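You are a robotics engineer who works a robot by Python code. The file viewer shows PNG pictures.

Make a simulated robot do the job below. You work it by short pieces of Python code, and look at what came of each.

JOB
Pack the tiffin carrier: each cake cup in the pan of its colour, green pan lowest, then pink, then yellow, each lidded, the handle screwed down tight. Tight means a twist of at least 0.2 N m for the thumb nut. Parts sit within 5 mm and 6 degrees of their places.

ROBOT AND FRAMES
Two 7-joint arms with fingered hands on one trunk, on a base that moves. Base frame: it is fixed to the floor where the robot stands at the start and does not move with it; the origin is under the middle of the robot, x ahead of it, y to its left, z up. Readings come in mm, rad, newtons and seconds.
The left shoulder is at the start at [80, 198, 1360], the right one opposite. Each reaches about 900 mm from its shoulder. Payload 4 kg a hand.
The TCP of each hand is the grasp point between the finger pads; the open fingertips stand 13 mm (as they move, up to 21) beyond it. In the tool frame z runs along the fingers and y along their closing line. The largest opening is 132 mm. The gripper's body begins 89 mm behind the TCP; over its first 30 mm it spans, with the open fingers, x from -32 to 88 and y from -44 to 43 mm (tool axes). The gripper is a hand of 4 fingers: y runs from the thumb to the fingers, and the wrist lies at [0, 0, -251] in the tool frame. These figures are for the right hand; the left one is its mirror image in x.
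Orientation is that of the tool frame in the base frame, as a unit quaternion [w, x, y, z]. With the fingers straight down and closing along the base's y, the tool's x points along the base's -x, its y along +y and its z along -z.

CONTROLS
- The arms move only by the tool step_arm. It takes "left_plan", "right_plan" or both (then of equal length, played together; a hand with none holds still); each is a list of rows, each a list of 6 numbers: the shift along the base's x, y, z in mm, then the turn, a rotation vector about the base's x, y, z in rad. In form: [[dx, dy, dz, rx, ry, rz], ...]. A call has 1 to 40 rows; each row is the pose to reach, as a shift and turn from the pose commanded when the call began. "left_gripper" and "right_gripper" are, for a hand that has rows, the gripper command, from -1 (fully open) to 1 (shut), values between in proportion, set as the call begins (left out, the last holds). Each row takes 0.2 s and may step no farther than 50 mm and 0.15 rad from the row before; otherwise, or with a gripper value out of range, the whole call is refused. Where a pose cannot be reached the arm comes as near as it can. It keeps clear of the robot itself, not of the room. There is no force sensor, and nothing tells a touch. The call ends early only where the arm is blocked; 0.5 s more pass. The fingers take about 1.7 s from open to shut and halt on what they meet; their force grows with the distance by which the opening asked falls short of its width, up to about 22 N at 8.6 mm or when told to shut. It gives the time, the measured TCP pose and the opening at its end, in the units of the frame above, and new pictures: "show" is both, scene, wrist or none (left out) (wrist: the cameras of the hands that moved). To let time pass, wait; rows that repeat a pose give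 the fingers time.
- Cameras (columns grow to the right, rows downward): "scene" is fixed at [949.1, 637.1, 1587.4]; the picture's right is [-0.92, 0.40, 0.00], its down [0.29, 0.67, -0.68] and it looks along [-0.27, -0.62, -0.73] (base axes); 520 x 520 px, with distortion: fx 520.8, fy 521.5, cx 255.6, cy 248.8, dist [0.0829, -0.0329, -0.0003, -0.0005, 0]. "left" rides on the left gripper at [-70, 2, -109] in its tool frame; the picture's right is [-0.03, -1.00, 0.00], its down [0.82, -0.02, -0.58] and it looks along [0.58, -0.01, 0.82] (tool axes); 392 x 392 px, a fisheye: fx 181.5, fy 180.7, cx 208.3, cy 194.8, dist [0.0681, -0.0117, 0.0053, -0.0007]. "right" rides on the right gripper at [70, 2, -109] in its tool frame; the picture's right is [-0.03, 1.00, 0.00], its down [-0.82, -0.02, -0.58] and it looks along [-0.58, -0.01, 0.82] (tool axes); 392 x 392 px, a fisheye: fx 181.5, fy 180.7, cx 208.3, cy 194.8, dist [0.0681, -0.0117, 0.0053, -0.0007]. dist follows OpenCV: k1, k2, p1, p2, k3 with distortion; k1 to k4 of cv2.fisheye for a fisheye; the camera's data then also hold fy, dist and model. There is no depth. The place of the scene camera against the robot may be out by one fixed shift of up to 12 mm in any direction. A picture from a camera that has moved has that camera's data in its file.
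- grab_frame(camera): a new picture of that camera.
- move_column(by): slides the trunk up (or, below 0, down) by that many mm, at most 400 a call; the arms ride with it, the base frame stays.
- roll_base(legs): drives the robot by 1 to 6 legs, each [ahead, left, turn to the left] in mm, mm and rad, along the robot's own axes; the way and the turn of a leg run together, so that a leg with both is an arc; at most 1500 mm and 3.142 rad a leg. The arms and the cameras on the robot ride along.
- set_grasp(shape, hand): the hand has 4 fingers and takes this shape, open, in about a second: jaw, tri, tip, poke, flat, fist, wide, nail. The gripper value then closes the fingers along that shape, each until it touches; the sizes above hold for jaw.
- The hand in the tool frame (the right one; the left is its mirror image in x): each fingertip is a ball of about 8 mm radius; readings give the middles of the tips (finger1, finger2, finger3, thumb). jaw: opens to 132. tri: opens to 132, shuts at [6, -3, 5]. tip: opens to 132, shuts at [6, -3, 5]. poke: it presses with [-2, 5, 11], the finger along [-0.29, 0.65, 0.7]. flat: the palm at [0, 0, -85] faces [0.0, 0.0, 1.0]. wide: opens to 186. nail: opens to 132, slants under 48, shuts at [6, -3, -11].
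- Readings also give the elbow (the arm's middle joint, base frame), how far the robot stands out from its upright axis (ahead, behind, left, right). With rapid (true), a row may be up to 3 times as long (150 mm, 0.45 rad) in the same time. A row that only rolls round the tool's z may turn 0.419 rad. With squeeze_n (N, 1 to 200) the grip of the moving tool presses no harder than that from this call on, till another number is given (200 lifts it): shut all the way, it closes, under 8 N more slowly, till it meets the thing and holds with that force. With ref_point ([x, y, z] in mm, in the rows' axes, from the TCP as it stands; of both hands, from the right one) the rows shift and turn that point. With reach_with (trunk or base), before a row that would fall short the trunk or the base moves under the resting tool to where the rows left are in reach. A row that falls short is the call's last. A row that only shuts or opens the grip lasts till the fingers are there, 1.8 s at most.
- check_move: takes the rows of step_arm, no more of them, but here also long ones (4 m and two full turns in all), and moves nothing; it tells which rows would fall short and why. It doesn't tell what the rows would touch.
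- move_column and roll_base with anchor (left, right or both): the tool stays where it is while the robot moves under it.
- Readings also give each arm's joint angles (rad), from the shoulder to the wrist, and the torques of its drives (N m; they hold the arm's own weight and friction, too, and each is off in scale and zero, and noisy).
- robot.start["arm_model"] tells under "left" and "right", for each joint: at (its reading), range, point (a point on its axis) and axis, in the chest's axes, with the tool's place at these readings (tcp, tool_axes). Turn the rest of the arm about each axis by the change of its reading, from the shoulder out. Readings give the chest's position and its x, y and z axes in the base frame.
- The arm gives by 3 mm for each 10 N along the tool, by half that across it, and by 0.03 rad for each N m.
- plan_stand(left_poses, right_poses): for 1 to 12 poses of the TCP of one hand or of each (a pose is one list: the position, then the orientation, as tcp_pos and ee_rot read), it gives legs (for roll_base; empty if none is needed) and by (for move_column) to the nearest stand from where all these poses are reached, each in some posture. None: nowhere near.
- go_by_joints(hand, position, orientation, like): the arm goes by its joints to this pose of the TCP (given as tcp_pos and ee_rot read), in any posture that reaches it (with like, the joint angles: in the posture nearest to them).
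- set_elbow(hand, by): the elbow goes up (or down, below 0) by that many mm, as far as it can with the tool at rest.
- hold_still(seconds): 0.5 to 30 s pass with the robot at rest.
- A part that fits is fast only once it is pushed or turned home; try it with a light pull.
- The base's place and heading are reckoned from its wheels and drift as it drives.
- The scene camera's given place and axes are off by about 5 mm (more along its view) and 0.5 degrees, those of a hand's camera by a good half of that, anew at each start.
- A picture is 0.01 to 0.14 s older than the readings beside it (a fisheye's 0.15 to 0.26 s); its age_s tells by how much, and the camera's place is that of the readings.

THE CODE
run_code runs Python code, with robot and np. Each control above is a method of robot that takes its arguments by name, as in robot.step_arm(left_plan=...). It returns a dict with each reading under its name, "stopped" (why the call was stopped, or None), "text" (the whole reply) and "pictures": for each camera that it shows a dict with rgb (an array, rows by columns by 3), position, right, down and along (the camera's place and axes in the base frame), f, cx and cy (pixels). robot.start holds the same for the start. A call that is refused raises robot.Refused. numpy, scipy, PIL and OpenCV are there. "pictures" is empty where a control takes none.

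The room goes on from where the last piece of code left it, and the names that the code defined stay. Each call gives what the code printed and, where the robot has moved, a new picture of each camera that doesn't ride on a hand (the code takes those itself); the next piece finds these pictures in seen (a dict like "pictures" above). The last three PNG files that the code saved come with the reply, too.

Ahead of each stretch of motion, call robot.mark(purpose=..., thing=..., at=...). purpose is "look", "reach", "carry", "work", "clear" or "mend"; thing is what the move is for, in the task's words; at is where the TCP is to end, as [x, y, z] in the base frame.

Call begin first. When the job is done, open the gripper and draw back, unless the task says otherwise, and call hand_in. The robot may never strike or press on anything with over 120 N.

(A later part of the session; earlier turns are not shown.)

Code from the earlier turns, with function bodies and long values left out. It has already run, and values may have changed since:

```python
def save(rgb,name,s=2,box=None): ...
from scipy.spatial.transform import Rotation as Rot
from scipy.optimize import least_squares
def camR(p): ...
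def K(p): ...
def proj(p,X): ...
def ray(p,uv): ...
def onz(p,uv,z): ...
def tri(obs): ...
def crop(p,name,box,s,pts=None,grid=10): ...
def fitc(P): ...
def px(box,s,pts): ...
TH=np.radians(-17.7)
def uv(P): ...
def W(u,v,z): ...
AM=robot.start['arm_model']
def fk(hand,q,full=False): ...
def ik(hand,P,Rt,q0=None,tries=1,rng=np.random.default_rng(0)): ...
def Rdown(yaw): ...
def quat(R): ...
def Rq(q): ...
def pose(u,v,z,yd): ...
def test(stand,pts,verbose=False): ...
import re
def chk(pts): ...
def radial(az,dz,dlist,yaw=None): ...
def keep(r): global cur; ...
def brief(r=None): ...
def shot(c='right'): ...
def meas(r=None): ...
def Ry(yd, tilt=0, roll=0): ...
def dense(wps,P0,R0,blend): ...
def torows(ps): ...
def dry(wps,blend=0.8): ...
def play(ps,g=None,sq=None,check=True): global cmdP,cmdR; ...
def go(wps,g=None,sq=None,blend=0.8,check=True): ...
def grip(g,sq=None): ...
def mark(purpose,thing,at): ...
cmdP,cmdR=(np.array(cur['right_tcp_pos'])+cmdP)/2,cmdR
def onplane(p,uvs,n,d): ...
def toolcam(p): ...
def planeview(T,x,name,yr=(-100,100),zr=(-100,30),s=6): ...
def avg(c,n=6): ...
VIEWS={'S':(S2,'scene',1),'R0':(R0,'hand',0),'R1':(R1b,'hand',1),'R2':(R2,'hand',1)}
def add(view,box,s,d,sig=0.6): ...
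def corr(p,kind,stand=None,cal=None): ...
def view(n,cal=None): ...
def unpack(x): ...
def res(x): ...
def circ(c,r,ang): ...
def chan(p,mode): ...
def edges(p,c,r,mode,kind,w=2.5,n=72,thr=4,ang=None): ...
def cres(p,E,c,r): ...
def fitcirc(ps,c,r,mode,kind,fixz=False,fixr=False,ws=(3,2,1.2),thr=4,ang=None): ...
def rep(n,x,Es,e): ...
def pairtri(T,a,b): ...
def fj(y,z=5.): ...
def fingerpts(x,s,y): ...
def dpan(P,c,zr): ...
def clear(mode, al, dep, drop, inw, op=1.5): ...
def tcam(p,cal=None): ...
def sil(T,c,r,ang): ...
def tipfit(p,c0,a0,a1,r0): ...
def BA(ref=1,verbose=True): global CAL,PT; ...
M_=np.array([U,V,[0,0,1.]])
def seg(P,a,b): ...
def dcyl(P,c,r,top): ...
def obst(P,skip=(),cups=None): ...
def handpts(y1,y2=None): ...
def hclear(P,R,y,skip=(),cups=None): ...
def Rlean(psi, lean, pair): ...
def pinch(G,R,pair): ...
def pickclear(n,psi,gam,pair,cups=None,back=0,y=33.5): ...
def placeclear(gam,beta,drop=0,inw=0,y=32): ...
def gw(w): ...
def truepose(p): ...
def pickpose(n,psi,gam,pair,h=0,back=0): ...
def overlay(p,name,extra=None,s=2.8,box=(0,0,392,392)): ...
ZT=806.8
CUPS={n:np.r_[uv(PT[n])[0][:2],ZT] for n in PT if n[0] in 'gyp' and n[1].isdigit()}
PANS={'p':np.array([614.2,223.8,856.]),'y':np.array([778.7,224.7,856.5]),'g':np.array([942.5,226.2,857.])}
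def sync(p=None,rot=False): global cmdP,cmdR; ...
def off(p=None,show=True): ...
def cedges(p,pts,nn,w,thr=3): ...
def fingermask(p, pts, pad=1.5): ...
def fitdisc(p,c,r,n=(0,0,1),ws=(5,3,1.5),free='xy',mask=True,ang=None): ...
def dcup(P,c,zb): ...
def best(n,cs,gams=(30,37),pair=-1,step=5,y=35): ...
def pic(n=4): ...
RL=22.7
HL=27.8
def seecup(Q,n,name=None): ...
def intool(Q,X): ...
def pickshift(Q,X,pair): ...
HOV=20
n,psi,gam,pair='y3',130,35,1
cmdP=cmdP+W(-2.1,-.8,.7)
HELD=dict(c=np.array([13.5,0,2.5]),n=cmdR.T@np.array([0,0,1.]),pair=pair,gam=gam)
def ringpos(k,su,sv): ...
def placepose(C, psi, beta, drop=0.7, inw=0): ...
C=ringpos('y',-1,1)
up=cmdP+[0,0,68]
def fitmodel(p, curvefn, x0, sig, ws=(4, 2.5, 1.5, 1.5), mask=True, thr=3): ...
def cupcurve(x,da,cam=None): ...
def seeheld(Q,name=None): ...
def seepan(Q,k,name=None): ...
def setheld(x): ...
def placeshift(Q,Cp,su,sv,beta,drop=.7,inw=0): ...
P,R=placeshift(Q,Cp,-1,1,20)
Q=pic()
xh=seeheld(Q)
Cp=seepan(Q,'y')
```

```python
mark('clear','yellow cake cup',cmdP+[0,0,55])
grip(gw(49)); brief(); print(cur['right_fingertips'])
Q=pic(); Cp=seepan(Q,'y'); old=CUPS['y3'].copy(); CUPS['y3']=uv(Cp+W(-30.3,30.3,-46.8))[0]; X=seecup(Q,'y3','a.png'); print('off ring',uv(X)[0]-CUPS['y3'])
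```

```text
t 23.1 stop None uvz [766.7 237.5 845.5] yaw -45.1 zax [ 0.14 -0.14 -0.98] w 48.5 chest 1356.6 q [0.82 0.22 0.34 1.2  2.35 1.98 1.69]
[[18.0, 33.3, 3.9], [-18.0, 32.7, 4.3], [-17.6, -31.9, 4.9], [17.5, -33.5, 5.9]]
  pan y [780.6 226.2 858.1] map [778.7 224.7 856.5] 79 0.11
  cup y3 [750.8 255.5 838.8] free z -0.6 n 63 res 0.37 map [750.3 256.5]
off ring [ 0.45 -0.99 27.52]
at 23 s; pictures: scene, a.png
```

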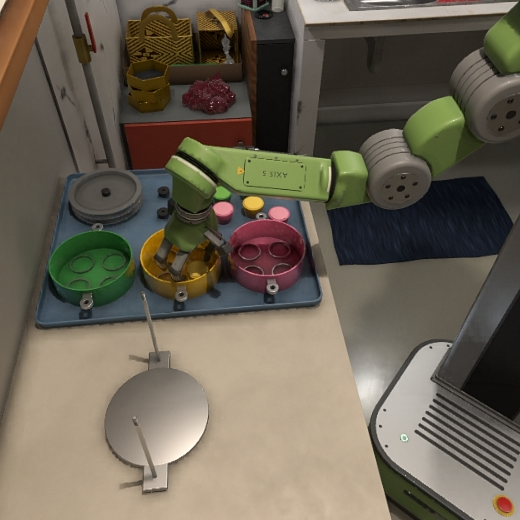

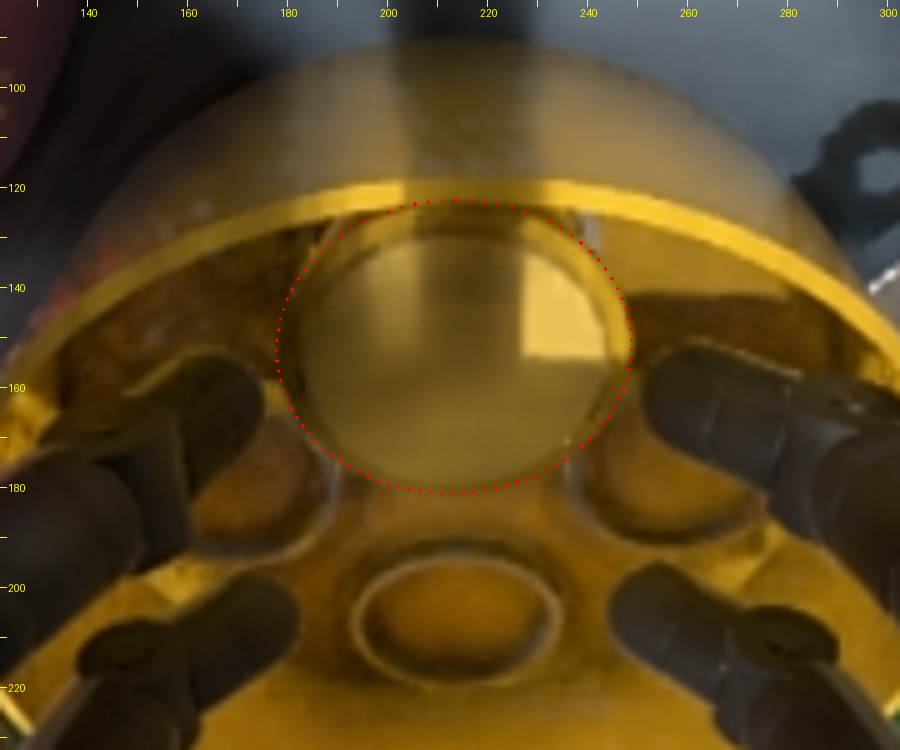

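```python
def setplaced(n,k,su,sv): c=PANS[k]; CUPS[n]=np.array([c[0]+30.3*su,c[1]+30.3*sv,c[2]-46.8]); DONE.add(n)
DONE=set(); setplaced('y3','y',-1,1)
def heldpts():
    h=HELD; n=h['n']; a=np.cross([0,1.,0],n); an=np.linspace(0,6.28,16,endpoint=False); rg=np.cos(an)[:,None]*a+np.sin(an)[:,None]*np.array([0,1.,0])
    return np.r_[h['c']+RL*rg,h['c']-HL*n+17.3*rg,h['c']-HL*n/2+20*rg]
def pathclear(ps,y,skip=(),held=False,start=None):
    out=[]; prev=start or (cmdP,cmdR)
    for i,(P,R) in enumerate(ps):
        for t in (.5,1):
            Pm=prev[0]+(P-prev[0])*t; Rm=Rot.from_rotvec(Rot.from_matrix(R@prev[1].T).as_rotvec()*t).as_matrix()@prev[1]
            c=hclear(Pm,Rm,y,skip); out.append((float(c[0]),c[1],i))
            if held:
                D=obst((heldpts()@Rm.T+Pm)@M_.T,skip); D.pop('floor'); k=min(D,key=lambda k:D[k].min()); out.append((round(float(D[k].min()),1),'held:'+k,i))
        prev=(P,R)
    return sorted(out)[:3]
def yawof(R): return np.degrees(np.arctan2(-R[1,0],-R[0,0])-TH)
def wrapyaw(y): return (y+125)%360-125
def tiltof(R): return np.degrees(np.arctan2(R[2,0]*-1,-R[2,2]))
def via(P0,R0,P1,R1,z,v=48):
    # waypoints across at height z, yaw turning inside the wrist's range
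    y0,y1=wrapyaw(yawof(R0)),wrapyaw(yawof(R1)); t0,t1=tiltof(R0),tiltof(R1); n=max(int(np.ceil(abs(y1-y0)/60)),1)
    a=np.r_[P0[:2],z]; b=np.r_[P1[:2],z]
    return [(a+(b-a)*k/n,Ry(y0+(y1-y0)*k/n,t0+(t1-t0)*k/n) if k<n else R1,v) for k in range(1,n+1)]
def wp_approach(n,psi,gam,pair,z=903):
    P,R=pickpose(n,psi,gam,pair,HOV)
    return [(np.r_[cmdP[:2],z-8],None,28)]+via(cmdP,cmdR,P,R,z)[:-1]+[(np.r_[P[:2],max(z-10,P[2]+15)],R,48),(P,R,18)]
def wp_carry(P0,R0,k,su,sv,beta,hov=26):
    psi=np.degrees(np.arctan2(sv,su)); P,R=placepose(ringpos(k,su,sv),psi,beta); z=P[2]+64
    return [(P0+[0,0,30],R0,22),(np.r_[P0[:2],z],R0,35)]+via(P0,R0,P,R,z)+[(P+[0,0,hov],R,22)],(P,R)
def nominal(gam,pair): 
    t=np.radians(gam*pair); HELD.update(n=np.array([-np.sin(t),0,-np.cos(t)]),pair=pair); HELD['c']=np.array([18.*pair,0,5.5])+5.6*HELD['n']
def trial(n,psi,gam,pair,k,su,sv,beta):
    w1=wp_approach(n,psi,gam,pair); P0,R0=pickpose(n,psi,gam,pair); nominal(gam,pair); w2,(P,R)=wp_carry(P0,R0,k,su,sv,beta)
    seq=[];Rp=cmdR
    for w in w1+[(P0,R0)]+w2+[(P,R)]: Rp=Rp if w[1] is None else w[1]; seq.append((w[0],Rp))
    r=robot.check_move(right_plan=torows(seq)); a=dense(w1,cmdP,cmdR,.8); b=dense(w2+[(P,R,10)],P0,R0,.8)
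    print(n,psi,gam,pair,'|',r['text'].split('\n')[0][:150],'| rows',len(a),len(b),'| pick',pickclear(n,psi,gam,pair,None,0,35.5)[0],'appr',pathclear(a,32.5)[0],'carry',pathclear(b,29,(n,),True,(P0,R0))[:2],'open',hclear(P,R,32.5,(n,)))
print(tiltof(Ry(10,20)),yawof(Ry(10,20)),best('y4',CUPS,(28,34),y=35.5))
trial('y4',-50,30,-1,'y',1,-1,20); trial('y4',130,30,1,'y',1,-1,20); trial('y4',-100,30,-1,'y',1,-1,20)
```

```text
19.999999999999996 10.0 [(28, [(-100, 2.7), (140, 2.7)]), (34, [(-100, 2.3), (135, 5.9)])]
y4 -50 30 -1 | every row is in reach | rows 10 13 | pick -0.4 appr (3.7, 'y3', 0) carry [(2.9, 'earp', 0), (5.2, 'pany', 12)] open (np.float64(3.5), 'pany')
y4 130 30 1 | right hand would fall short: row 10, 11, 12 (row 10: joint 7 at its end (1 is at the shoulder); short by 14.0 mm and 1.396 rad; another posture of the | rows 9 31 | pick 3.8 appr (3.9, 'y3', 0) carry [(5.2, 'pany', 30), (6.1, 'pany', 30)] open (np.float64(3.5), 'pany')
y4 -100 30 -1 | every row is in reach | rows 13 15 | pick 2.9 appr (3.9, 'y3', 0) carry [(4.7, 'earp', 0), (5.2, 'pany', 14)] open (np.float64(3.5), 'pany')
at 23 s; pictures: scene
```

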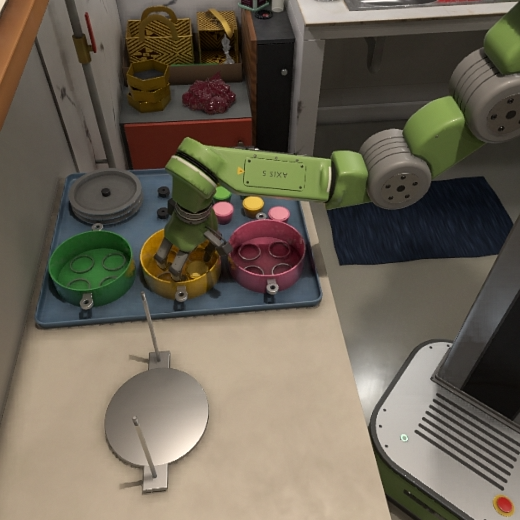

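```python
COL={'y':'yellow','p':'pink','g':'green'}
def approach(n,psi,gam,pair,z=903,g=None):
    global JOB,Q,X
    JOB=dict(n=n,psi=psi,gam=gam,pair=pair); w=wp_approach(n,psi,gam,pair,z); c=pathclear(dense(w,cmdP,cmdR,.8),32.5); assert c[0][0]>1,c
    mark('reach',COL[n[0]]+' cake cup',pickpose(n,psi,gam,pair)[0]); go(w,g=g); brief(); Q=pic(); off(Q)
    X=seecup(Q,n,'a.png'); print('  shift',uv(pickshift(Q,X,pair))[0].round(1))
def take():
    global Q
    n,pair=JOB['n'],JOB['pair']; d=pickshift(Q,X,pair); d[2]=(d[2]-HOV)/2; assert np.hypot(d[0],d[1])<6 and abs(d[2]+HOV)<3,d
    tgt=cmdP+d; go([(tgt+[0,0,16.5],None,5),(tgt,None,9)],g=gw(55),sq=200,blend=.4)
    Q=pic(); X2=seecup(Q,n); t=intool(Q,X2); nominal(JOB['gam'],pair); print('  in tool',t.round(1),'nominal',HELD['c'].round(1),cur['right_fingertips'])
    assert np.linalg.norm(t-HELD['c'])<4
    grip(gw(37),6); print('  grip',cur['right_gripper_width'],cur['right_fingertips']); tp=np.array(cur['right_fingertips']); used=tp[[0,3]] if pair>0 else tp[[1,2]]
    assert 54<used[0,1]-used[1,1]<62
def carry(k,su,sv,beta):
    global Q,Cp,xh
    JOB.update(k=k,su=su,sv=sv,beta=beta); w,(P,R)=wp_carry(cmdP,cmdR,k,su,sv,beta); c=pathclear(dense(w,cmdP,cmdR,.8),29,(JOB['n'],),True); assert c[0][0]>1,c
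    mark('carry',COL[k]+' cake cup',P); go(w); brief(); print('  ',cur['right_fingertips']); Q=pic(); off(Q); xh=seeheld(Q,'b.png'); Cp=seepan(Q,k)
def put(x=None,beta=None,drop=.7,inw=0):
    global Q,Cp
    setheld(xh if x is None else x); j=JOB; beta=beta or j['beta']; P,R=placeshift(Q,Cp,j['su'],j['sv'],beta,drop,inw); print('  shift',uv(P-cmdP)[0].round(1),'clear',hclear(P,R,32.5,(j['n'],)))
    assert np.hypot(*(P-cmdP)[:2])<8 and -33<(P-cmdP)[2]<-19
    go([(P+[0,0,10],R,12),(P,R,8)],blend=.4); print('  ',cur['right_fingertips'])
    mark('clear',COL[j['k']]+' cake cup',cmdP+[0,0,50]); grip(gw(49))
    Q=pic(); Cp=seepan(Q,j['k']); n=j['n']; CUPS[n]=uv(Cp+W(30.3*j['su'],30.3*j['sv'],-46.8))[0]; Xc=seecup(Q,n,'c.png'); print('  off ring',(uv(Xc)[0]-CUPS[n]).round(1)); setplaced(n,j['k'],j['su'],j['sv'])
trial('y2',-55,32,-1,'y',1,-1,20)
approach('y2',-55,32,-1)
```

```text
y2 -55 32 -1 | right hand would fall short: row 2, 3, 4, 5, 6, 7 (row 2: the arm is stretched; short by 51.0 mm and 0.192 rad; another posture of the arm reaches the | rows 10 12 | pick 4.9 appr (3.9, 'y3', 0) carry [(4.7, 'pany', 11), (5.5, 'pany', 11)] open (np.float64(2.9), 'pany')
Traceback (most recent call last):
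  File "code47", line 28, in <module>
    approach('y2',-55,32,-1)
    ~~~~~~~~^^^^^^^^^^^^^^^^
  File "code47", line 6, in approach
    mark('reach',COL[n[0]]+' cake cup',pickpose(n,psi,gam,pair)[0]); go(w,g=g); brief(); Q=pic(); off(Q)
                                                                     ~~^^^^^^^
  File "code16", line 41, in go
    def go(wps,g=None,sq=None,blend=0.8,check=True): return play(dense(wps,cmdP,cmdR,blend),g,sq,check)
                                                            ~~~~^^^^^^^^^^^^^^^^^^^^^^^^^^^^^^^^^^^^^^^
  File "code16", line 33, in play
    if 'every row' not in c['text']: raise RuntimeError(c['text'][:400])
                                     ^^^^^^^^^^^^^^^^^^^^^^^^^^^^^^^^^^^
RuntimeError: right hand would fall short: row 7, 8, 9, 10 (row 7: the arm is stretched; short by 21.0 mm and 0.07 rad; no clear posture reaches the last pose from here; it does with the base 0.0 mm ahead and -200.0 to the left; it does with the tool turned by [-0.506, -0.157, 0.0] rad about the base axes; with reach_with the robot looks for a place from which the rows are in reach)
right fingertips at the last
at 23 s; pictures: scene
```

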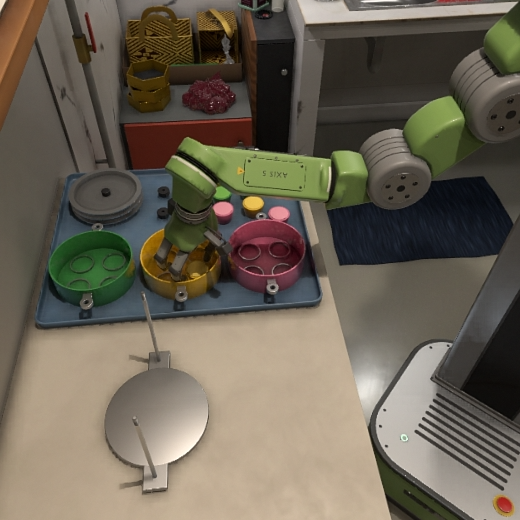

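```python
def reach(poses):
    seq=[(np.r_[cmdP[:2],905],cmdR)]
    for P,R in poses: seq+=[(w[0],w[1]) for w in via(*seq[-1],P,R,905)]+[(P,R),(np.r_[P[:2],905],R)]
    t=robot.check_move(right_plan=torows(seq))['text']; return 'ok' if 'every row' in t else re.search(r'\(row \d+: ([^;]*)',t).group(1)[:22]
def options(n,gam,cs=None):
    out=[]
    for psi,c in best(n,cs or CUPS,(gam,),y=35.5)[0][1]:
        if c<2.5: continue
        for pair in (1,-1):
            P,R=pickpose(n,psi,gam,pair); r=reach([(P,R)])
            if r=='ok': out.append((psi,pair,round(wrapyaw(yawof(R))),c))
    print(n,gam,out)
for n in ('y4','y2','y1','p3','p1','p4'):
    for gam in (30,37): options(n,gam)
for k in 'yp':
    for su,sv in ((1,-1),(1,1),(-1,-1),(-1,1)):
        o=[]
        for gam,beta in((30,20),(37,22)):
            for pair in (1,-1):
                nominal(gam,pair); o.append((gam,pair,reach([placepose(ringpos(k,su,sv),np.degrees(np.arctan2(sv,su)),beta)])))
        print(k,su,sv,o)
```

```text
y4 30 [(-100, 1, 80, 2.9), (-100, -1, -100, 2.9), (135, 1, -45, 3.8)]
y4 37 [(130, 1, -50, 7.4), (130, -1, 130, 7.4)]
y2 30 [(60, 1, -120, 3.8), (60, -1, 60, 3.8), (120, 1, -60, 3.8), (120, -1, 120, 3.8)]
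y2 37 [(120, 1, -60, 4.6), (120, -1, 120, 4.6)]
y1 30 []
y1 37 []
p3 30 [(-55, 1, 125, 4.1), (-55, -1, -55, 4.1), (45, -1, 45, 3.6)]
p3 37 []
p1 30 [(120, 1, -60, 5.7), (120, -1, 120, 5.7)]
p1 37 [(125, 1, -55, 3.7), (125, -1, 125, 3.7)]
p4 30 []
p4 37 []
y 1 -1 [(30, 1, 'joint 7 at its end (1 '), (30, -1, 'ok'), (37, 1, 'joint 7 at its end (1 '), (37, -1, 'ok')]
y 1 1 [(30, 1, 'joint 7 at its end (1 '), (30, -1, 'ok'), (37, 1, 'joint 7 at its end (1 '), (37, -1, 'ok')]
y -1 -1 [(30, 1, 'ok'), (30, -1, 'joint 7 at its end (1 '), (37, 1, 'ok'), (37, -1, 'joint 7 at its end (1 ')]
y -1 1 [(30, 1, 'ok'), (30, -1, 'joint 7 at its end (1 '), (37, 1, 'ok'), (37, -1, 'joint 7 at its end (1 ')]
p 1 -1 [(30, 1, 'joint 6, 7 at its end '), (30, -1, 'ok'), (37, 1, 'joint 6, 7 at its end '), (37, -1, 'ok')]
p 1 1 [(30, 1, 'joint 6, 7 at its end '), (30, -1, 'ok'), (37, 1, 'joint 6, 7 at its end '), (37, -1, 'ok')]
p -1 -1 [(30, 1, 'ok'), (30, -1, 'joint 7 at its end (1 '), (37, 1, 'ok'), (37, -1, 'joint 7 at its end (1 ')]
p -1 1 [(30, 1, 'ok'), (30, -1, 'joint 7 at its end (1 '), (37, 1, 'ok'), (37, -1, 'joint 7 at its end (1 ')]
at 23 s; pictures: scene
```

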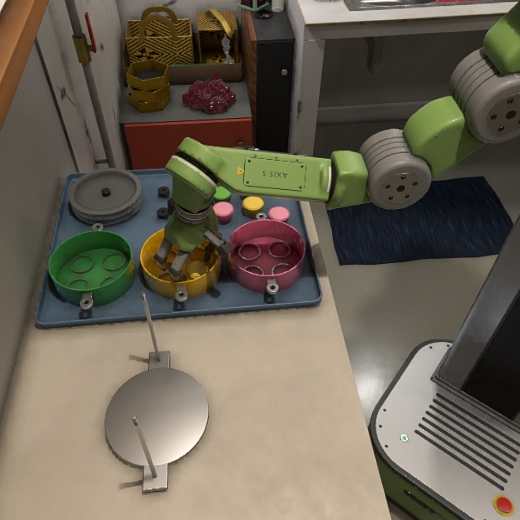

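```python
def torows(ps):
    rows=[]; prev=np.zeros(3)
    for P,R in ps:
        rv=Rot.from_matrix(R@cmdR.T).as_rotvec(); a=np.linalg.norm(rv)
        if a>1e-6:
            alt=rv*(1-2*np.pi/a)
            if np.linalg.norm(alt-prev)<np.linalg.norm(rv-prev): rv=alt
        prev=rv; rows.append([float(x) for x in np.r_[P-cmdP,rv]])
    return rows
def options(n,gam,cs=None,mc=2.2):
    out=[]
    for psi,c in best(n,cs or CUPS,(gam,),y=35.5)[0][1]:
        if c<mc: continue
        for pair in (1,-1):
            P,R=pickpose(n,psi,gam,pair); out.append((psi,pair,round(wrapyaw(yawof(R))),c,reach([(P,R)])))
    print(n,gam,out)
for n in ('y1','p3','p2'):
    for gam in (24,30,37): options(n,gam)
for k in 'yp':
    for su,sv in ((1,-1),(1,1),(-1,-1),(-1,1)):
        o=[]
        for gam,beta in((30,20),(37,22)):
            for pair in (1,-1):
                nominal(gam,pair); o.append((gam,pair,reach([placepose(ringpos(k,su,sv),np.degrees(np.arctan2(sv,su)),beta)])))
        print(k,su,sv,o)
```

```text
y1 24 []
y1 30 [(-120, 1, 60, 2.8, 'joint 5 at its end (1 '), (-120, -1, -120, 2.8, 'joint 5 at its end (1 ')]
y1 37 [(-120, 1, 60, 2.6, 'joint 3, 5 at its end '), (-120, -1, -120, 2.6, 'joint 5 at its end (1 ')]
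p3 24 [(-120, 1, 60, 2.6, 'ok'), (-120, -1, -120, 2.6, 'ok')]
p3 30 [(-125, 1, 55, 4.1, 'joint 5 at its end (1 '), (-125, -1, 235, 4.1, 'joint 5, 7 at its end '), (-55, 1, 125, 4.1, 'ok'), (-55, -1, -55, 4.1, 'ok'), (45, 1, 225, 3.6, 'joint 4, 7 at its end '), (45, -1, 45, 3.6, 'ok'), (140, 1, -40, 2.4, 'ok'), (140, -1, 140, 2.4, 'ok')]
p3 37 [(-125, 1, 55, 6.5, 'joint 5 at its end (1 '), (-125, -1, 235, 6.5, 'joint 5 at its end (1 '), (-55, 1, 125, 5.0, 'the arm is stretched'), (-55, -1, -55, 5.0, 'the arm is stretched'), (140, 1, -40, 2.4, 'ok'), (140, -1, 140, 2.4, 'ok')]
p2 24 []
p2 30 []
p2 37 []
y 1 -1 [(30, 1, 'ok'), (30, -1, 'ok'), (37, 1, 'ok'), (37, -1, 'ok')]
y 1 1 [(30, 1, 'ok'), (30, -1, 'ok'), (37, 1, 'ok'), (37, -1, 'ok')]
y -1 -1 [(30, 1, 'ok'), (30, -1, 'joint 4, 7 at its end '), (37, 1, 'ok'), (37, -1, 'joint 4, 5, 7 at its e')]
y -1 1 [(30, 1, 'ok'), (30, -1, 'ok'), (37, 1, 'ok'), (37, -1, 'ok')]
p 1 -1 [(30, 1, 'ok'), (30, -1, 'ok'), (37, 1, 'ok'), (37, -1, 'ok')]
p 1 1 [(30, 1, 'joint 3, 7 at its end '), (30, -1, 'ok'), (37, 1, 'joint 3, 7 at its end '), (37, -1, 'ok')]
p -1 -1 [(30, 1, 'ok'), (30, -1, 'joint 3, 7 at its end '), (37, 1, 'ok'), (37, -1, 'joint 3, 7 at its end ')]
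p -1 1 [(30, 1, 'ok'), (30, -1, 'ok'), (37, 1, 'ok'), (37, -1, 'ok')]
at 23 s; pictures: scene
```

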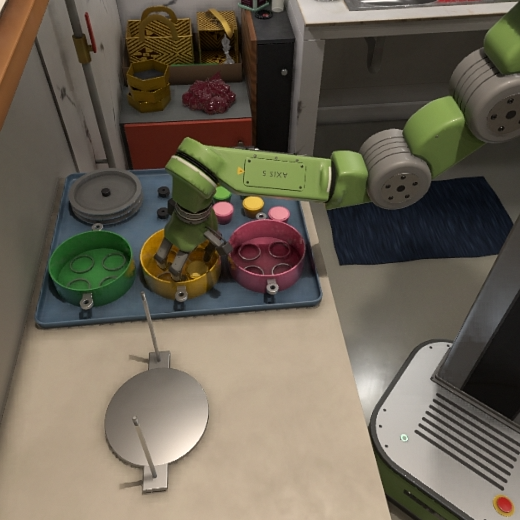

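```python
def chestpose(r=None):
    r=r or cur; return np.array(r['chest position'],float),np.array(r['chest axes'],float).T
LO,HI=np.array(AM['right']['range']).T
def ikm(P,R,ch=None,du=0,dv=0,q0=None):
    # largest joint margin (rad) found for this pose; negative = not reached (mm/100)
    c,A=chestpose(); c=c+W(du,dv,0)
    if ch is not None: c[2]=ch
    Pc=A.T@(P-c); Rc=A.T@R; q=np.array(q0 if q0 is not None else [.8,.2,.4,1.2,2.3,2.,.9]); wr=Pc-Rc@[0,0,251]
    q[0]=-np.arctan2(wr[1]+197,wr[0]-78); ry=np.arctan2(-Rc[1,0],-Rc[0,0])+q[0]; q[6]=(.9-ry+np.pi)%(2*np.pi)-np.pi
    def f(q):
        p,r=fk('right',q); m=np.minimum(q-LO,HI-q); return np.r_[p-Pc,300*Rot.from_matrix(r@Rc.T).as_rotvec(),1.5*np.exp(-m/.15)]
    o=least_squares(f,np.clip(q,LO+.05,HI-.05),bounds=(LO,HI),max_nfev=80); e=np.linalg.norm(o.fun[:6]); m=np.minimum(o.x-LO,HI-o.x)
    return ('%.2f j%d'%(m.min(),m.argmin()+1) if e<1 else 'X%d j%d'%(e,m.argmin()+1))
tests={}
for a in (('y1',-120,30,-1),('y1',-120,30,1),('y4',130,37,1),('y2',60,37,-1),('y2',120,37,-1),('p2',-75,24,-1),('p3',-125,37,1),('p3',140,37,1),('p1',125,37,-1),('p1',55,37,-1),('p4',75,28,-1)): tests[str(a)]=pickpose(*a)
for k,su,sv,gam,beta,pair in (('y',1,-1,30,20,-1),('y',1,1,37,22,-1),('y',-1,-1,37,22,1),('p',1,-1,24,19,-1),('p',-1,1,30,20,-1),('p',1,1,37,22,-1),('p',-1,-1,37,22,1)):
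    nominal(gam,pair); P,R=placepose(ringpos(k,su,sv),np.degrees(np.arctan2(sv,su)),beta); tests[str((k,su,sv))]=(P,R)
for k,(P,R) in tests.items(): print(k.ljust(22),[(ch,ikm(P,R,ch),ikm(P+[0,0,62],R,ch)) for ch in (1357,1310,1270)])
cs={k:v for k,v in CUPS.items() if k not in('y1','y2','y4')}
for n in ('p2','p4','p3','p1'): print(n,best(n,cs,(24,30,37),y=35.5))
```

```text
('y1', -120, 30, -1)   [(1357, 'X16 j5', '0.08 j5'), (1310, '0.04 j5', '0.23 j5'), (1270, '0.16 j5', '0.24 j5')]
('y1', -120, 30, 1)    [(1357, 'X16 j5', '0.08 j5'), (1310, '0.04 j5', '0.23 j5'), (1270, '0.16 j5', '0.24 j5')]
('y4', 130, 37, 1)     [(1357, '0.46 j5', '0.53 j5'), (1310, '0.51 j5', '0.60 j5'), (1270, '0.57 j5', '0.66 j5')]
('y2', 60, 37, -1)     [(1357, 'X7 j3', '0.55 j4'), (1310, '0.49 j4', '0.59 j6'), (1270, '0.61 j4', '0.49 j6')]
('y2', 120, 37, -1)    [(1357, '0.58 j5', '0.63 j5'), (1310, '0.62 j5', '0.70 j5'), (1270, '0.66 j5', '0.75 j1')]
('p2', -75, 24, -1)    [(1357, '0.26 j1', '0.26 j1'), (1310, '0.26 j1', '0.24 j6'), (1270, '0.26 j1', '0.13 j4')]
('p3', -125, 37, 1)    [(1357, 'X38 j5', 'X10 j5'), (1310, 'X17 j5', '0.07 j5'), (1270, '0.00 j5', '0.14 j5')]
('p3', 140, 37, 1)     [(1357, '0.37 j5', '0.44 j5'), (1310, '0.42 j5', '0.51 j5'), (1270, '0.48 j5', '0.59 j5')]
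('p1', 125, 37, -1)    [(1357, '0.43 j5', '0.49 j5'), (1310, '0.47 j5', '0.54 j5'), (1270, '0.52 j5', '0.60 j5')]
('p1', 55, 37, -1)     [(1357, 'X24 j3', 'X4 j3'), (1310, 'X8 j3', '0.49 j4'), (1270, '0.40 j4', '0.57 j6')]
('p4', 75, 28, -1)     [(1357, '0.67 j6', '0.55 j6'), (1310, '0.57 j6', '0.40 j6'), (1270, '0.47 j6', '0.27 j6')]
('y', 1, -1)           [(1357, '0.31 j5', '0.49 j5'), (1310, '0.46 j5', '0.45 j6'), (1270, '0.49 j6', '0.37 j6')]
('y', 1, 1)            [(1357, '0.55 j4', '0.55 j6'), (1310, '0.59 j6', '0.43 j6'), (1270, '0.48 j6', '0.34 j6')]
('y', -1, -1)          [(1357, '0.17 j5', '0.33 j5'), (1310, '0.29 j5', '0.41 j5'), (1270, '0.40 j5', '0.41 j5')]
('p', 1, -1)           [(1357, '0.52 j5', '0.42 j6'), (1310, '0.46 j6', '0.25 j6'), (1270, '0.33 j6', '0.09 j3')]
('p', -1, 1)           [(1357, '0.61 j5', '0.55 j6'), (1310, '0.57 j6', '0.42 j6'), (1270, '0.48 j6', '0.28 j6')]
('p', 1, 1)            [(1357, '0.55 j6', '0.34 j6'), (1310, '0.39 j6', '0.17 j3'), (1270, '0.26 j6', '0.00 j3')]
('p', -1, -1)          [(1357, '0.29 j5', '0.40 j5'), (1310, '0.40 j5', '0.40 j6'), (1270, '0.41 j5', '0.28 j6')]
p2 [(24, [(-80, 3.2)]), (30, [(-70, 3.7)]), (37, [])]
p4 [(24, [(60, 14.5)]), (30, [(60, 14.1)]), (37, [(60, 11.5)])]
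p3 [(24, [(-120, 2.6), (-55, 9.2), (100, 2.7)]), (30, [(-125, 4.1), (-55, 8.2), (45, 3.6), (105, 4.3), (135, 3.8)]), (37, [(-125, 6.5), (-55, 6.7), (40, 2.1), (130, 7.5)])]
p1 [(24, [(-150, 14.5), (-110, 14.5), (-50, 4.4), (50, 14.5), (120, 4.6)]), (30, [(-155, 14.5), (-120, 14.5), (-55, 5.7), (50, 14.5), (120, 5.7)]), (37, [(-160, 14.5), (-130, 14.5), (-60, 3.5), (45, 14.5), (125, 3.7)])]
at 23 s; pictures: none, as the robot has not moved
```

```python
def take():
    global Q
    n,pair=JOB['n'],JOB['pair']; d=pickshift(Q,X,pair); exp=(pickpose(n,JOB['psi'],JOB['gam'],pair)[0]-cmdP)[2]; print('  dz seen',d[2].round(1),'by command',exp.round(1))
    assert np.hypot(d[0],d[1])<7 and abs(d[2]-exp)<4,d
    d[2]=(2*d[2]+exp)/3
    tgt=cmdP+d; go([(tgt+[0,0,16.5],None,7),(tgt,None,9)],g=gw(55),sq=200,blend=.4)
    Q=pic(); X2=seecup(Q,n,'a.png'); t=intool(Q,X2); nominal(JOB['gam'],pair); print('  in tool',t.round(1),'nominal',HELD['c'].round(1),cur['right_fingertips'])
    assert np.linalg.norm(t-HELD['c'])<4
    grip(gw(37),6); print('  grip',cur['right_gripper_width'],cur['right_fingertips']); tp=np.array(cur['right_fingertips']); used=tp[[0,3]] if pair>0 else tp[[1,2]]
    assert 54<used[0,1]-used[1,1]<62
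n,psi,gam,pair='y1',-120,30,-1; JOB=dict(n=n,psi=psi,gam=gam,pair=pair)
P,R=pickpose(n,psi,gam,pair,HOV+6+62); print(uv(P))
w=[(np.r_[cmdP[:2],898],None,28)]+via(cmdP,cmdR,P,R,P[2]); print(pathclear(dense(w,cmdP,cmdR,.8),32.5))
mark('reach','yellow cake cup',pickpose(n,psi,gam,pair)[0]); go(w); brief()
z0=cur['chest position'][2]; keep(robot.move_column(by=-62)); cmdP=cmdP-[0,0,62]; brief()
Q=pic(); off(Q); X=seecup(Q,n,'a.png'); print('  shift',uv(pickshift(Q,X,pair))[0].round(1)); overlay(corr(Q,'hand'),'b.png')
```

```text
[[699.32  -5.   930.63]]
[(3.7, 'y3', 0), (9.4, 'y3', 0), (17.1, 'pany', 1)]
t 26.9 stop None uvz [700.7  -4.3 930.5] yaw -120.1 zax [ 0.25  0.43 -0.87] w 48.4 chest 1356.6 q [1.62 0.55 0.23 1.02 2.73 2.44 2.07]
t 28.3 stop None uvz [701.8  -2.6 868.2] yaw -120.1 zax [ 0.25  0.43 -0.87] w 48.4 chest 1299.7 q [1.62 0.55 0.23 1.01 2.74 2.42 2.08]
  true-cmd uvz [ 1.   1.9 -0.6] mrad [-2.  3. -1.] reading-cmd [ 2.5  2.4 -0.4]
  cup y1 [693.1 -15.4 834.8] free z 0.4 n 82 res 0.14 map [692.8 -16.3]
  shift [ -0.7  -1.  -25.3]
at 28 s; pictures: scene, a.png, b.png
```

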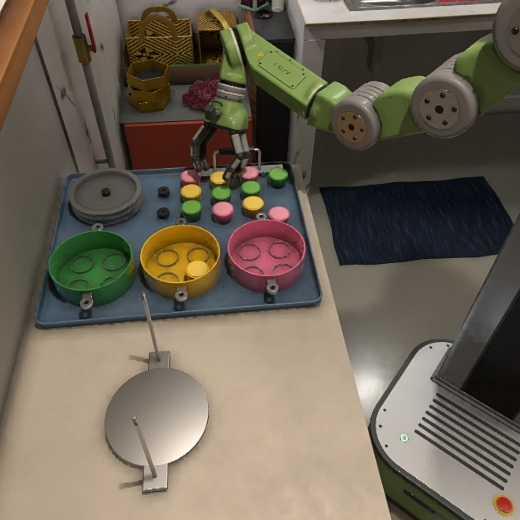

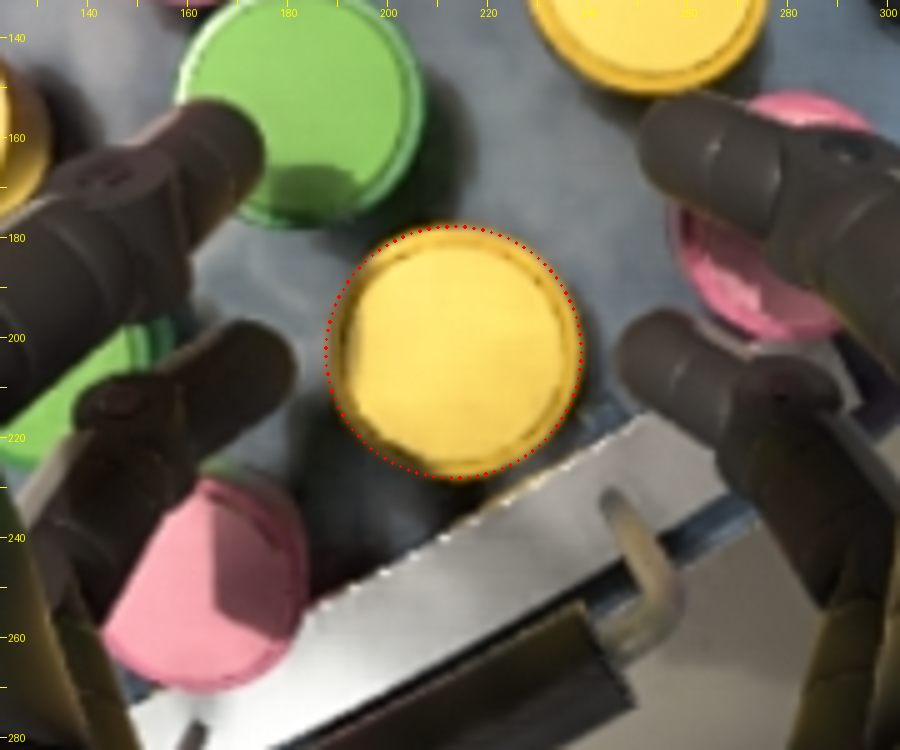

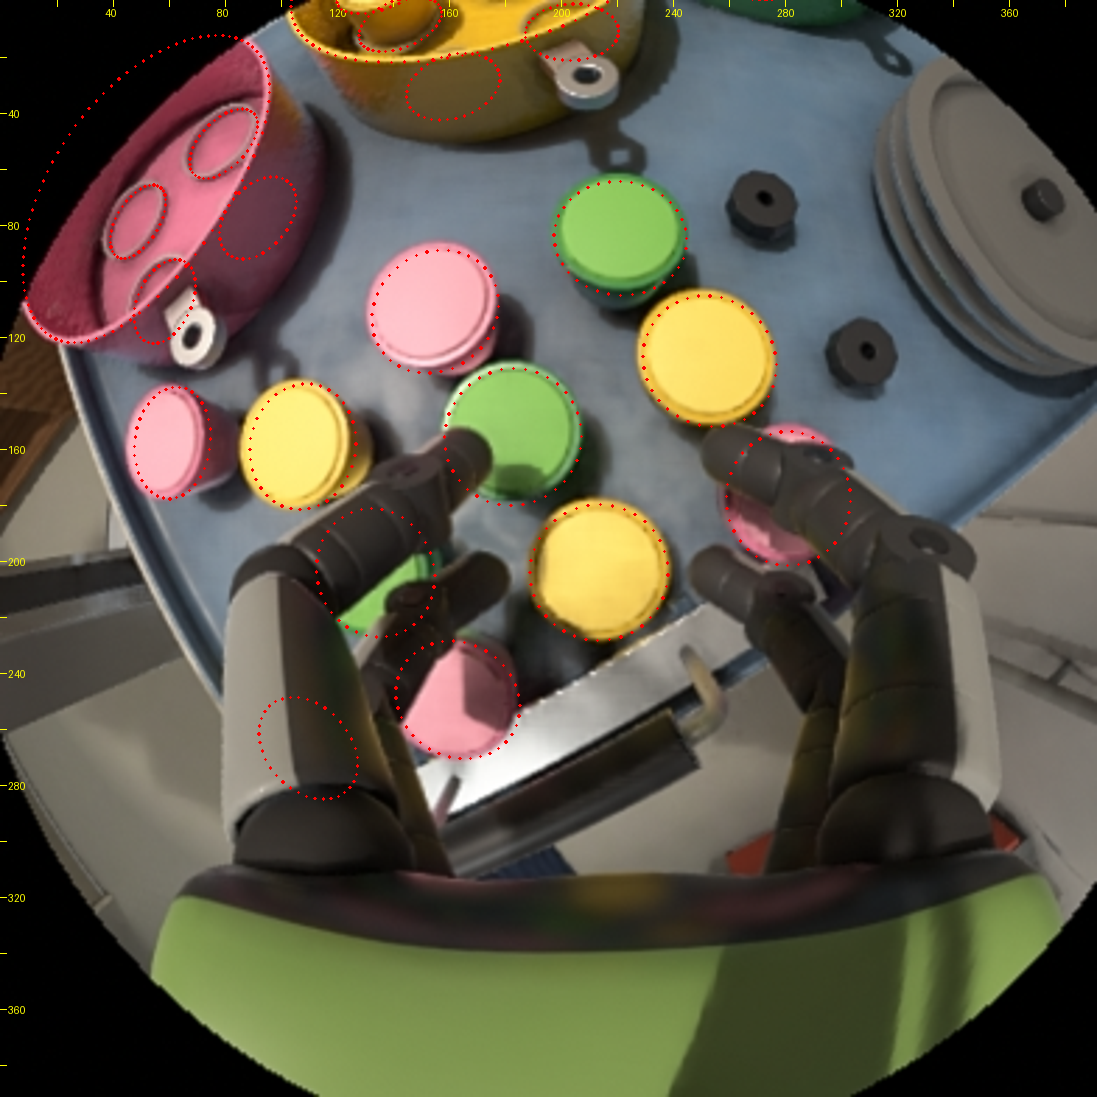

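```python
R5=Q; v5=corr(R5,'hand'); vs={k:view(k) for k in VIEWS}
print('leg foot',uv(tri([(v5,px((123,132),5,[(612,497)])[0]),(vs['R0'],px((195,135),9,[(190,695)])[0])])[0]),uv(onz(v5,px((123,132),5,[(612,497)]),811)))
print('grip far end',uv(tri([(v5,px((123,132),5,[(607,652)])[0]),(vs['S'],px((150,135),8,[(555,135)])[0]),(vs['R3'],px((130,70),6,[(548,1037)])[0])])[0]))
print('grip near end',uv(tri([(vs['S'],px((150,135),8,[(832,122)])[0]),(vs['R3'],px((130,70),6,[(266,987)])[0])])[0]))
for m in ('y4','y2','p3','p4','g2','g4'):
    x,k,e,cv=fitdisc(v5,W(*CUPS[m][:2],834.6),RL,free='xy',ws=(4,2,1.5)); print(m,(uv(x[:3])[0,:2]-CUPS[m][:2]).round(1),k,e)
print(pickclear('y1',-120,30,-1,None,0,35.5))
```

```text
leg foot [[705.46 -60.43 815.34]] [[704.78 -61.01 811.  ]]
grip far end [[691.96 -56.93 874.34]]
grip near end [[611.3  -61.64 871.78]]
y4 [-2.5  2.6] 68 0.09
y2 [-0.3  1.8] 85 0.11
p3 [0.2 2.9] 90 0.21
p4 [-3.1  2.6] 89 0.15
g2 [0.  1.6] 72 0.23
g4 [1.3 2.2] 74 0.18
(np.float64(2.8), 'g3')
at 28 s; pictures: none, as the robot has not moved
```

```python
HND=dict(u0=599.5,u1=705.5,v=-60.,z=872.5)
def obst(P,skip=(),cups=None):
    D={}
    for n,c in (cups or CUPS).items():
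        if n not in skip: D[n]=dcup(P,c,c[2])
    for n,c in PANS.items():
        if 'pan'+n in skip: continue
        D['pan'+n]=dpan(P,c,c[2]); D['ear'+n]=np.minimum(dcyl(P,(c[0],c[1]-93.5),11,c[2]-8),dcyl(P,(c[0],c[1]+93.5),11,c[2]-8))
    h=HND
    if 'handle' not in skip: D['handle']=np.minimum.reduce([seg(P,(h['u0'],h['v'],810),(h['u0'],h['v'],h['z']-2))-3,seg(P,(h['u1'],h['v'],810),(h['u1'],h['v'],h['z']-2))-3,seg(P,(h['u0']+2,h['v'],h['z']),(h['u1']-2,h['v'],h['z']))-3,seg(P,(615,h['v'],h['z']),(690,h['v'],h['z']))-7.5])
    if 'lids' not in skip: D['lids']=dcyl(P,(939.5,16.3),78,846)
    if 'nuts' not in skip: D['nuts']=np.minimum(dcyl(P,(820.5,-3),12,820),dcyl(P,(820,67),12,820))
    D['rods']=np.minimum(seg(P,(818,428,810),(817,428,996)),seg(P,(816,615,810),(816,615,996)))-3
    D['wall']=1066-P[:,0]; D['floor']=P[:,2]-ZT
    return D
P,R=pickpose('y1',-120,30,-1); H,r_=handpts(35.5); print({k:round(float((v-r_).min()),1) for k,v in obst((H@R.T+P)@M_.T).items() if (v-r_).min()<12})
assert pickclear('y1',-120,30,-1,None,0,35.5)[0]>2
take(); carry('y',1,-1,20)
```

```text
{'g2': 3.8, 'g3': 2.8, 'p1': 3.9, 'p2': 7.0, 'y1': 5.0, 'y2': 10.7, 'handle': 8.2}
  dz seen -25.3 by command -26.0
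  cup y1 [693.1 -15.4 835.4] free z 1.6 n 90 res 0.19 map [692.8 -16.3]
  in tool [-15.6  -1.3   2.2] nominal [-15.2   0.    0.7] [[18.1, 35.5, 4.6], [-17.6, 35.9, 6.0], [-18.0, -34.9, 4.7], [17.9, -36.1, 6.0]]
  grip 36.4 [[17.8, 24.3, 5.2], [-17.1, 29.1, 4.7], [-17.7, -29.2, 6.2], [18.4, -25.8, 4.4]]
t 34.2 stop None uvz [793.9 216.5 871.7] yaw -45.0 zax [-0.13  0.12 -0.98] w 37.5 chest 1298.0 q [0.97 0.62 0.36 0.77 2.31 2.43 1.29]
   [[17.6, 27.8, 5.9], [-17.1, 29.1, 4.7], [-18.0, -27.3, 4.7], [17.6, -27.1, 4.9]]
  true-cmd uvz [ 3.1  3.6 -0.9] mrad [-3.  2.  1.] reading-cmd [ 2.9  4.2 -0. ]
  held [-14.9  -0.1   0.3 -22.1] was [-15.2   0.    0.7] -30.0 65 0.19
  pan y [779.1 226.5 855.8] map [778.7 224.7 856.5] 101 0.24
at 34 s; pictures: scene, a.png, b.png
```

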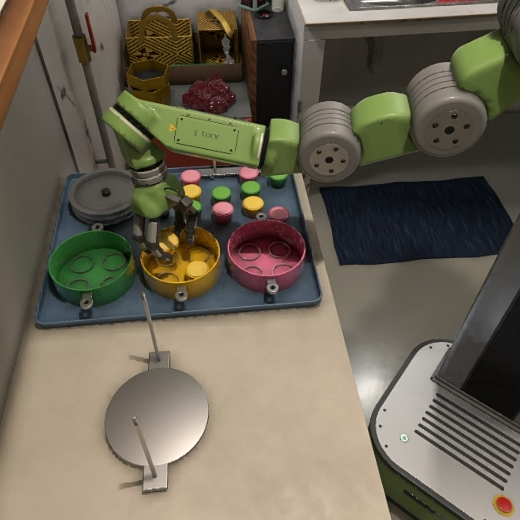

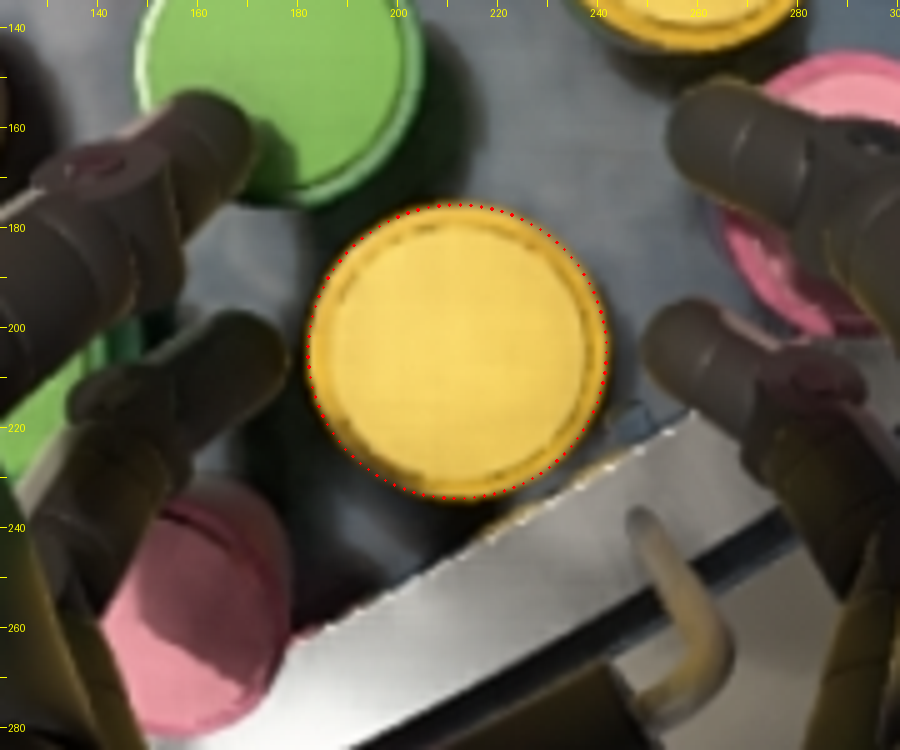

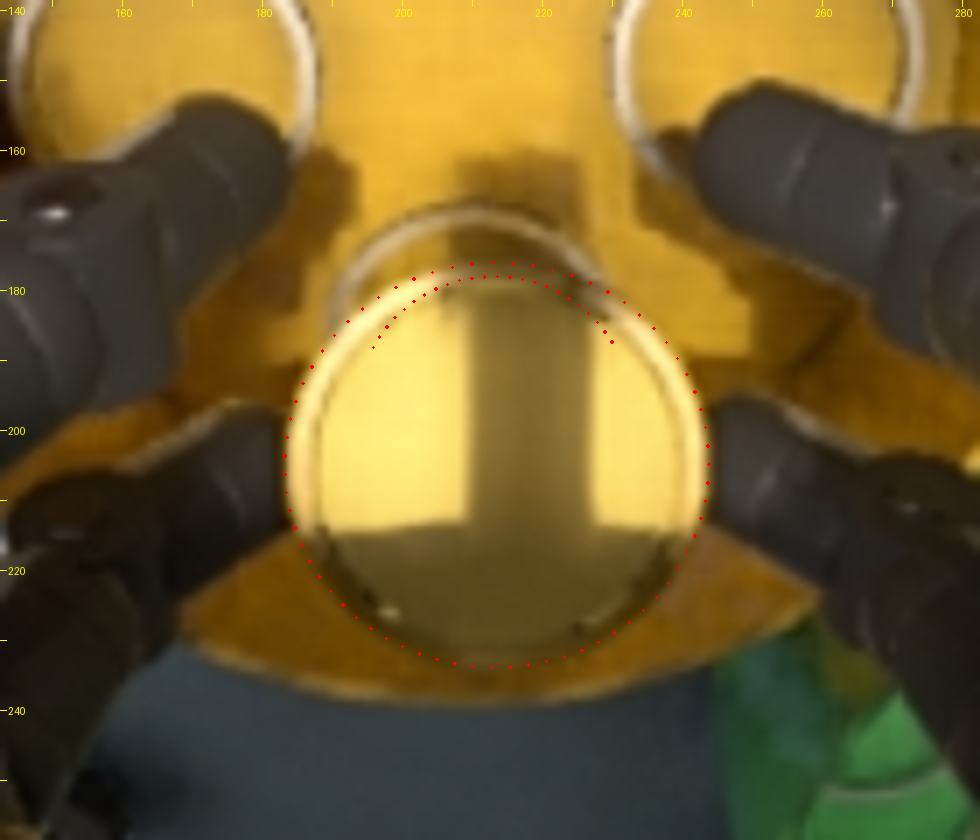

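```python
def seeheld(Q,name=None):
    h=HELD; t0=np.degrees(np.arctan2(-h['n'][0],-h['n'][2])); T=tcam(Q)
    if h['pair']>0: x,k,e,cv=fitmodel(T,cupcurve,np.r_[h['c'],t0-2],[2,1,1,4])
    else: x,k,e,cv=fitmodel(T,lambda x,da:cupcurve(x,da)[:70],np.r_[h['c'],t0+2],[2,1,1.5,.3])
    print('  held',x.round(1),'was',h['c'].round(1),round(t0,1),k,e)
    if name: m=cv.mean(0).astype(int); crop(Q,name,(m[0]-70,m[1]-60,m[0]+70,m[1]+60),6,cv)
    return x
xh=seeheld(Q); put()
cmdP=cmdP+W(1.5,1.5,0)
trial('y4',130,37,1,'y',-1,-1,22)
```

```text
held [-15.8  -0.1   2.  -28. ] was [-15.2   0.    0.7] -30.0 52 0.21
  shift [ -3.1  -1.4 -24.9] clear (np.float64(2.3), 'pany')
   [[17.6, 27.8, 5.9], [-18.1, 27.1, 4.9], [-18.0, -27.3, 4.7], [17.6, -27.1, 4.9]]
  pan y [778.6 225.8 857.2] map [778.7 224.7 856.5] 95 0.3
  cup y1 [802.  201.2 838.7] free z 1.0 n 37 res 0.49 map [808.9 195.5]
  off ring [-6.9  5.7 28.3]
y4 130 37 1 | every row is in reach | rows 10 20 | pick 7.4 appr (5.8, 'y1', 0) carry [(0.9, 'y1', 19), (3.8, 'y1', 19)] open (np.float64(0.9), 'y1')
at 38 s; pictures: scene, c.png
```

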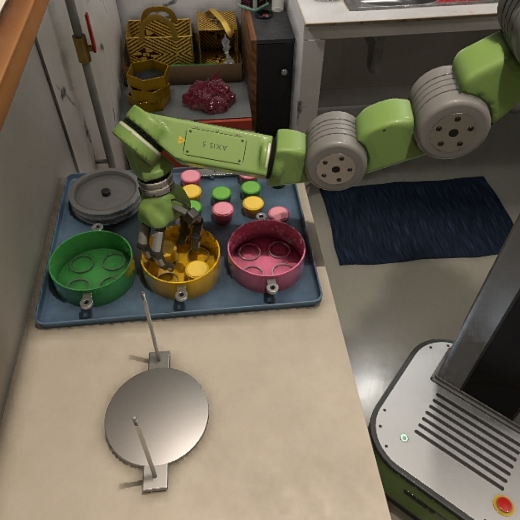

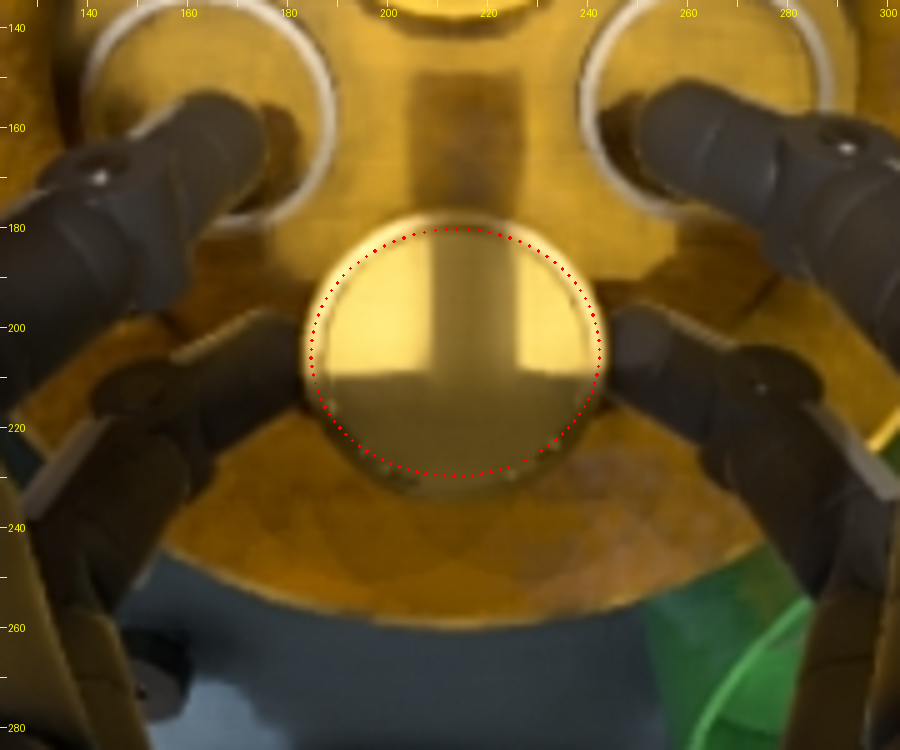

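```python
print(cur['right_fingertips'],cur['right_gripper_width'],cur['right_joint torques']); 
Q=pic(); off(Q); T=tcam(Q)
pts=np.concatenate([sil(T,c,8,np.linspace(0,6.28,30)) for c in cur['right_fingertips']])
crop(Q,'a.png',(90,110,340,290),4.5,pts); S4=shot('scene'); crop(S4,'b.png',(120,190,240,310),8)
```

```text
[[17.9, 31.8, 6.1], [-18.4, 28.4, 3.9], [-18.1, -29.0, 3.6], [18.0, -32.6, 4.6]] 47.8 [-0.43, 17.16, 17.17, 7.23, 0.18, 0.08, -0.16]
  true-cmd uvz [-0.9  2.1  0.4] mrad [0. 1. 2.] reading-cmd [-0.8  2.7  0.4]
at 38 s; pictures: a.png, b.png
```

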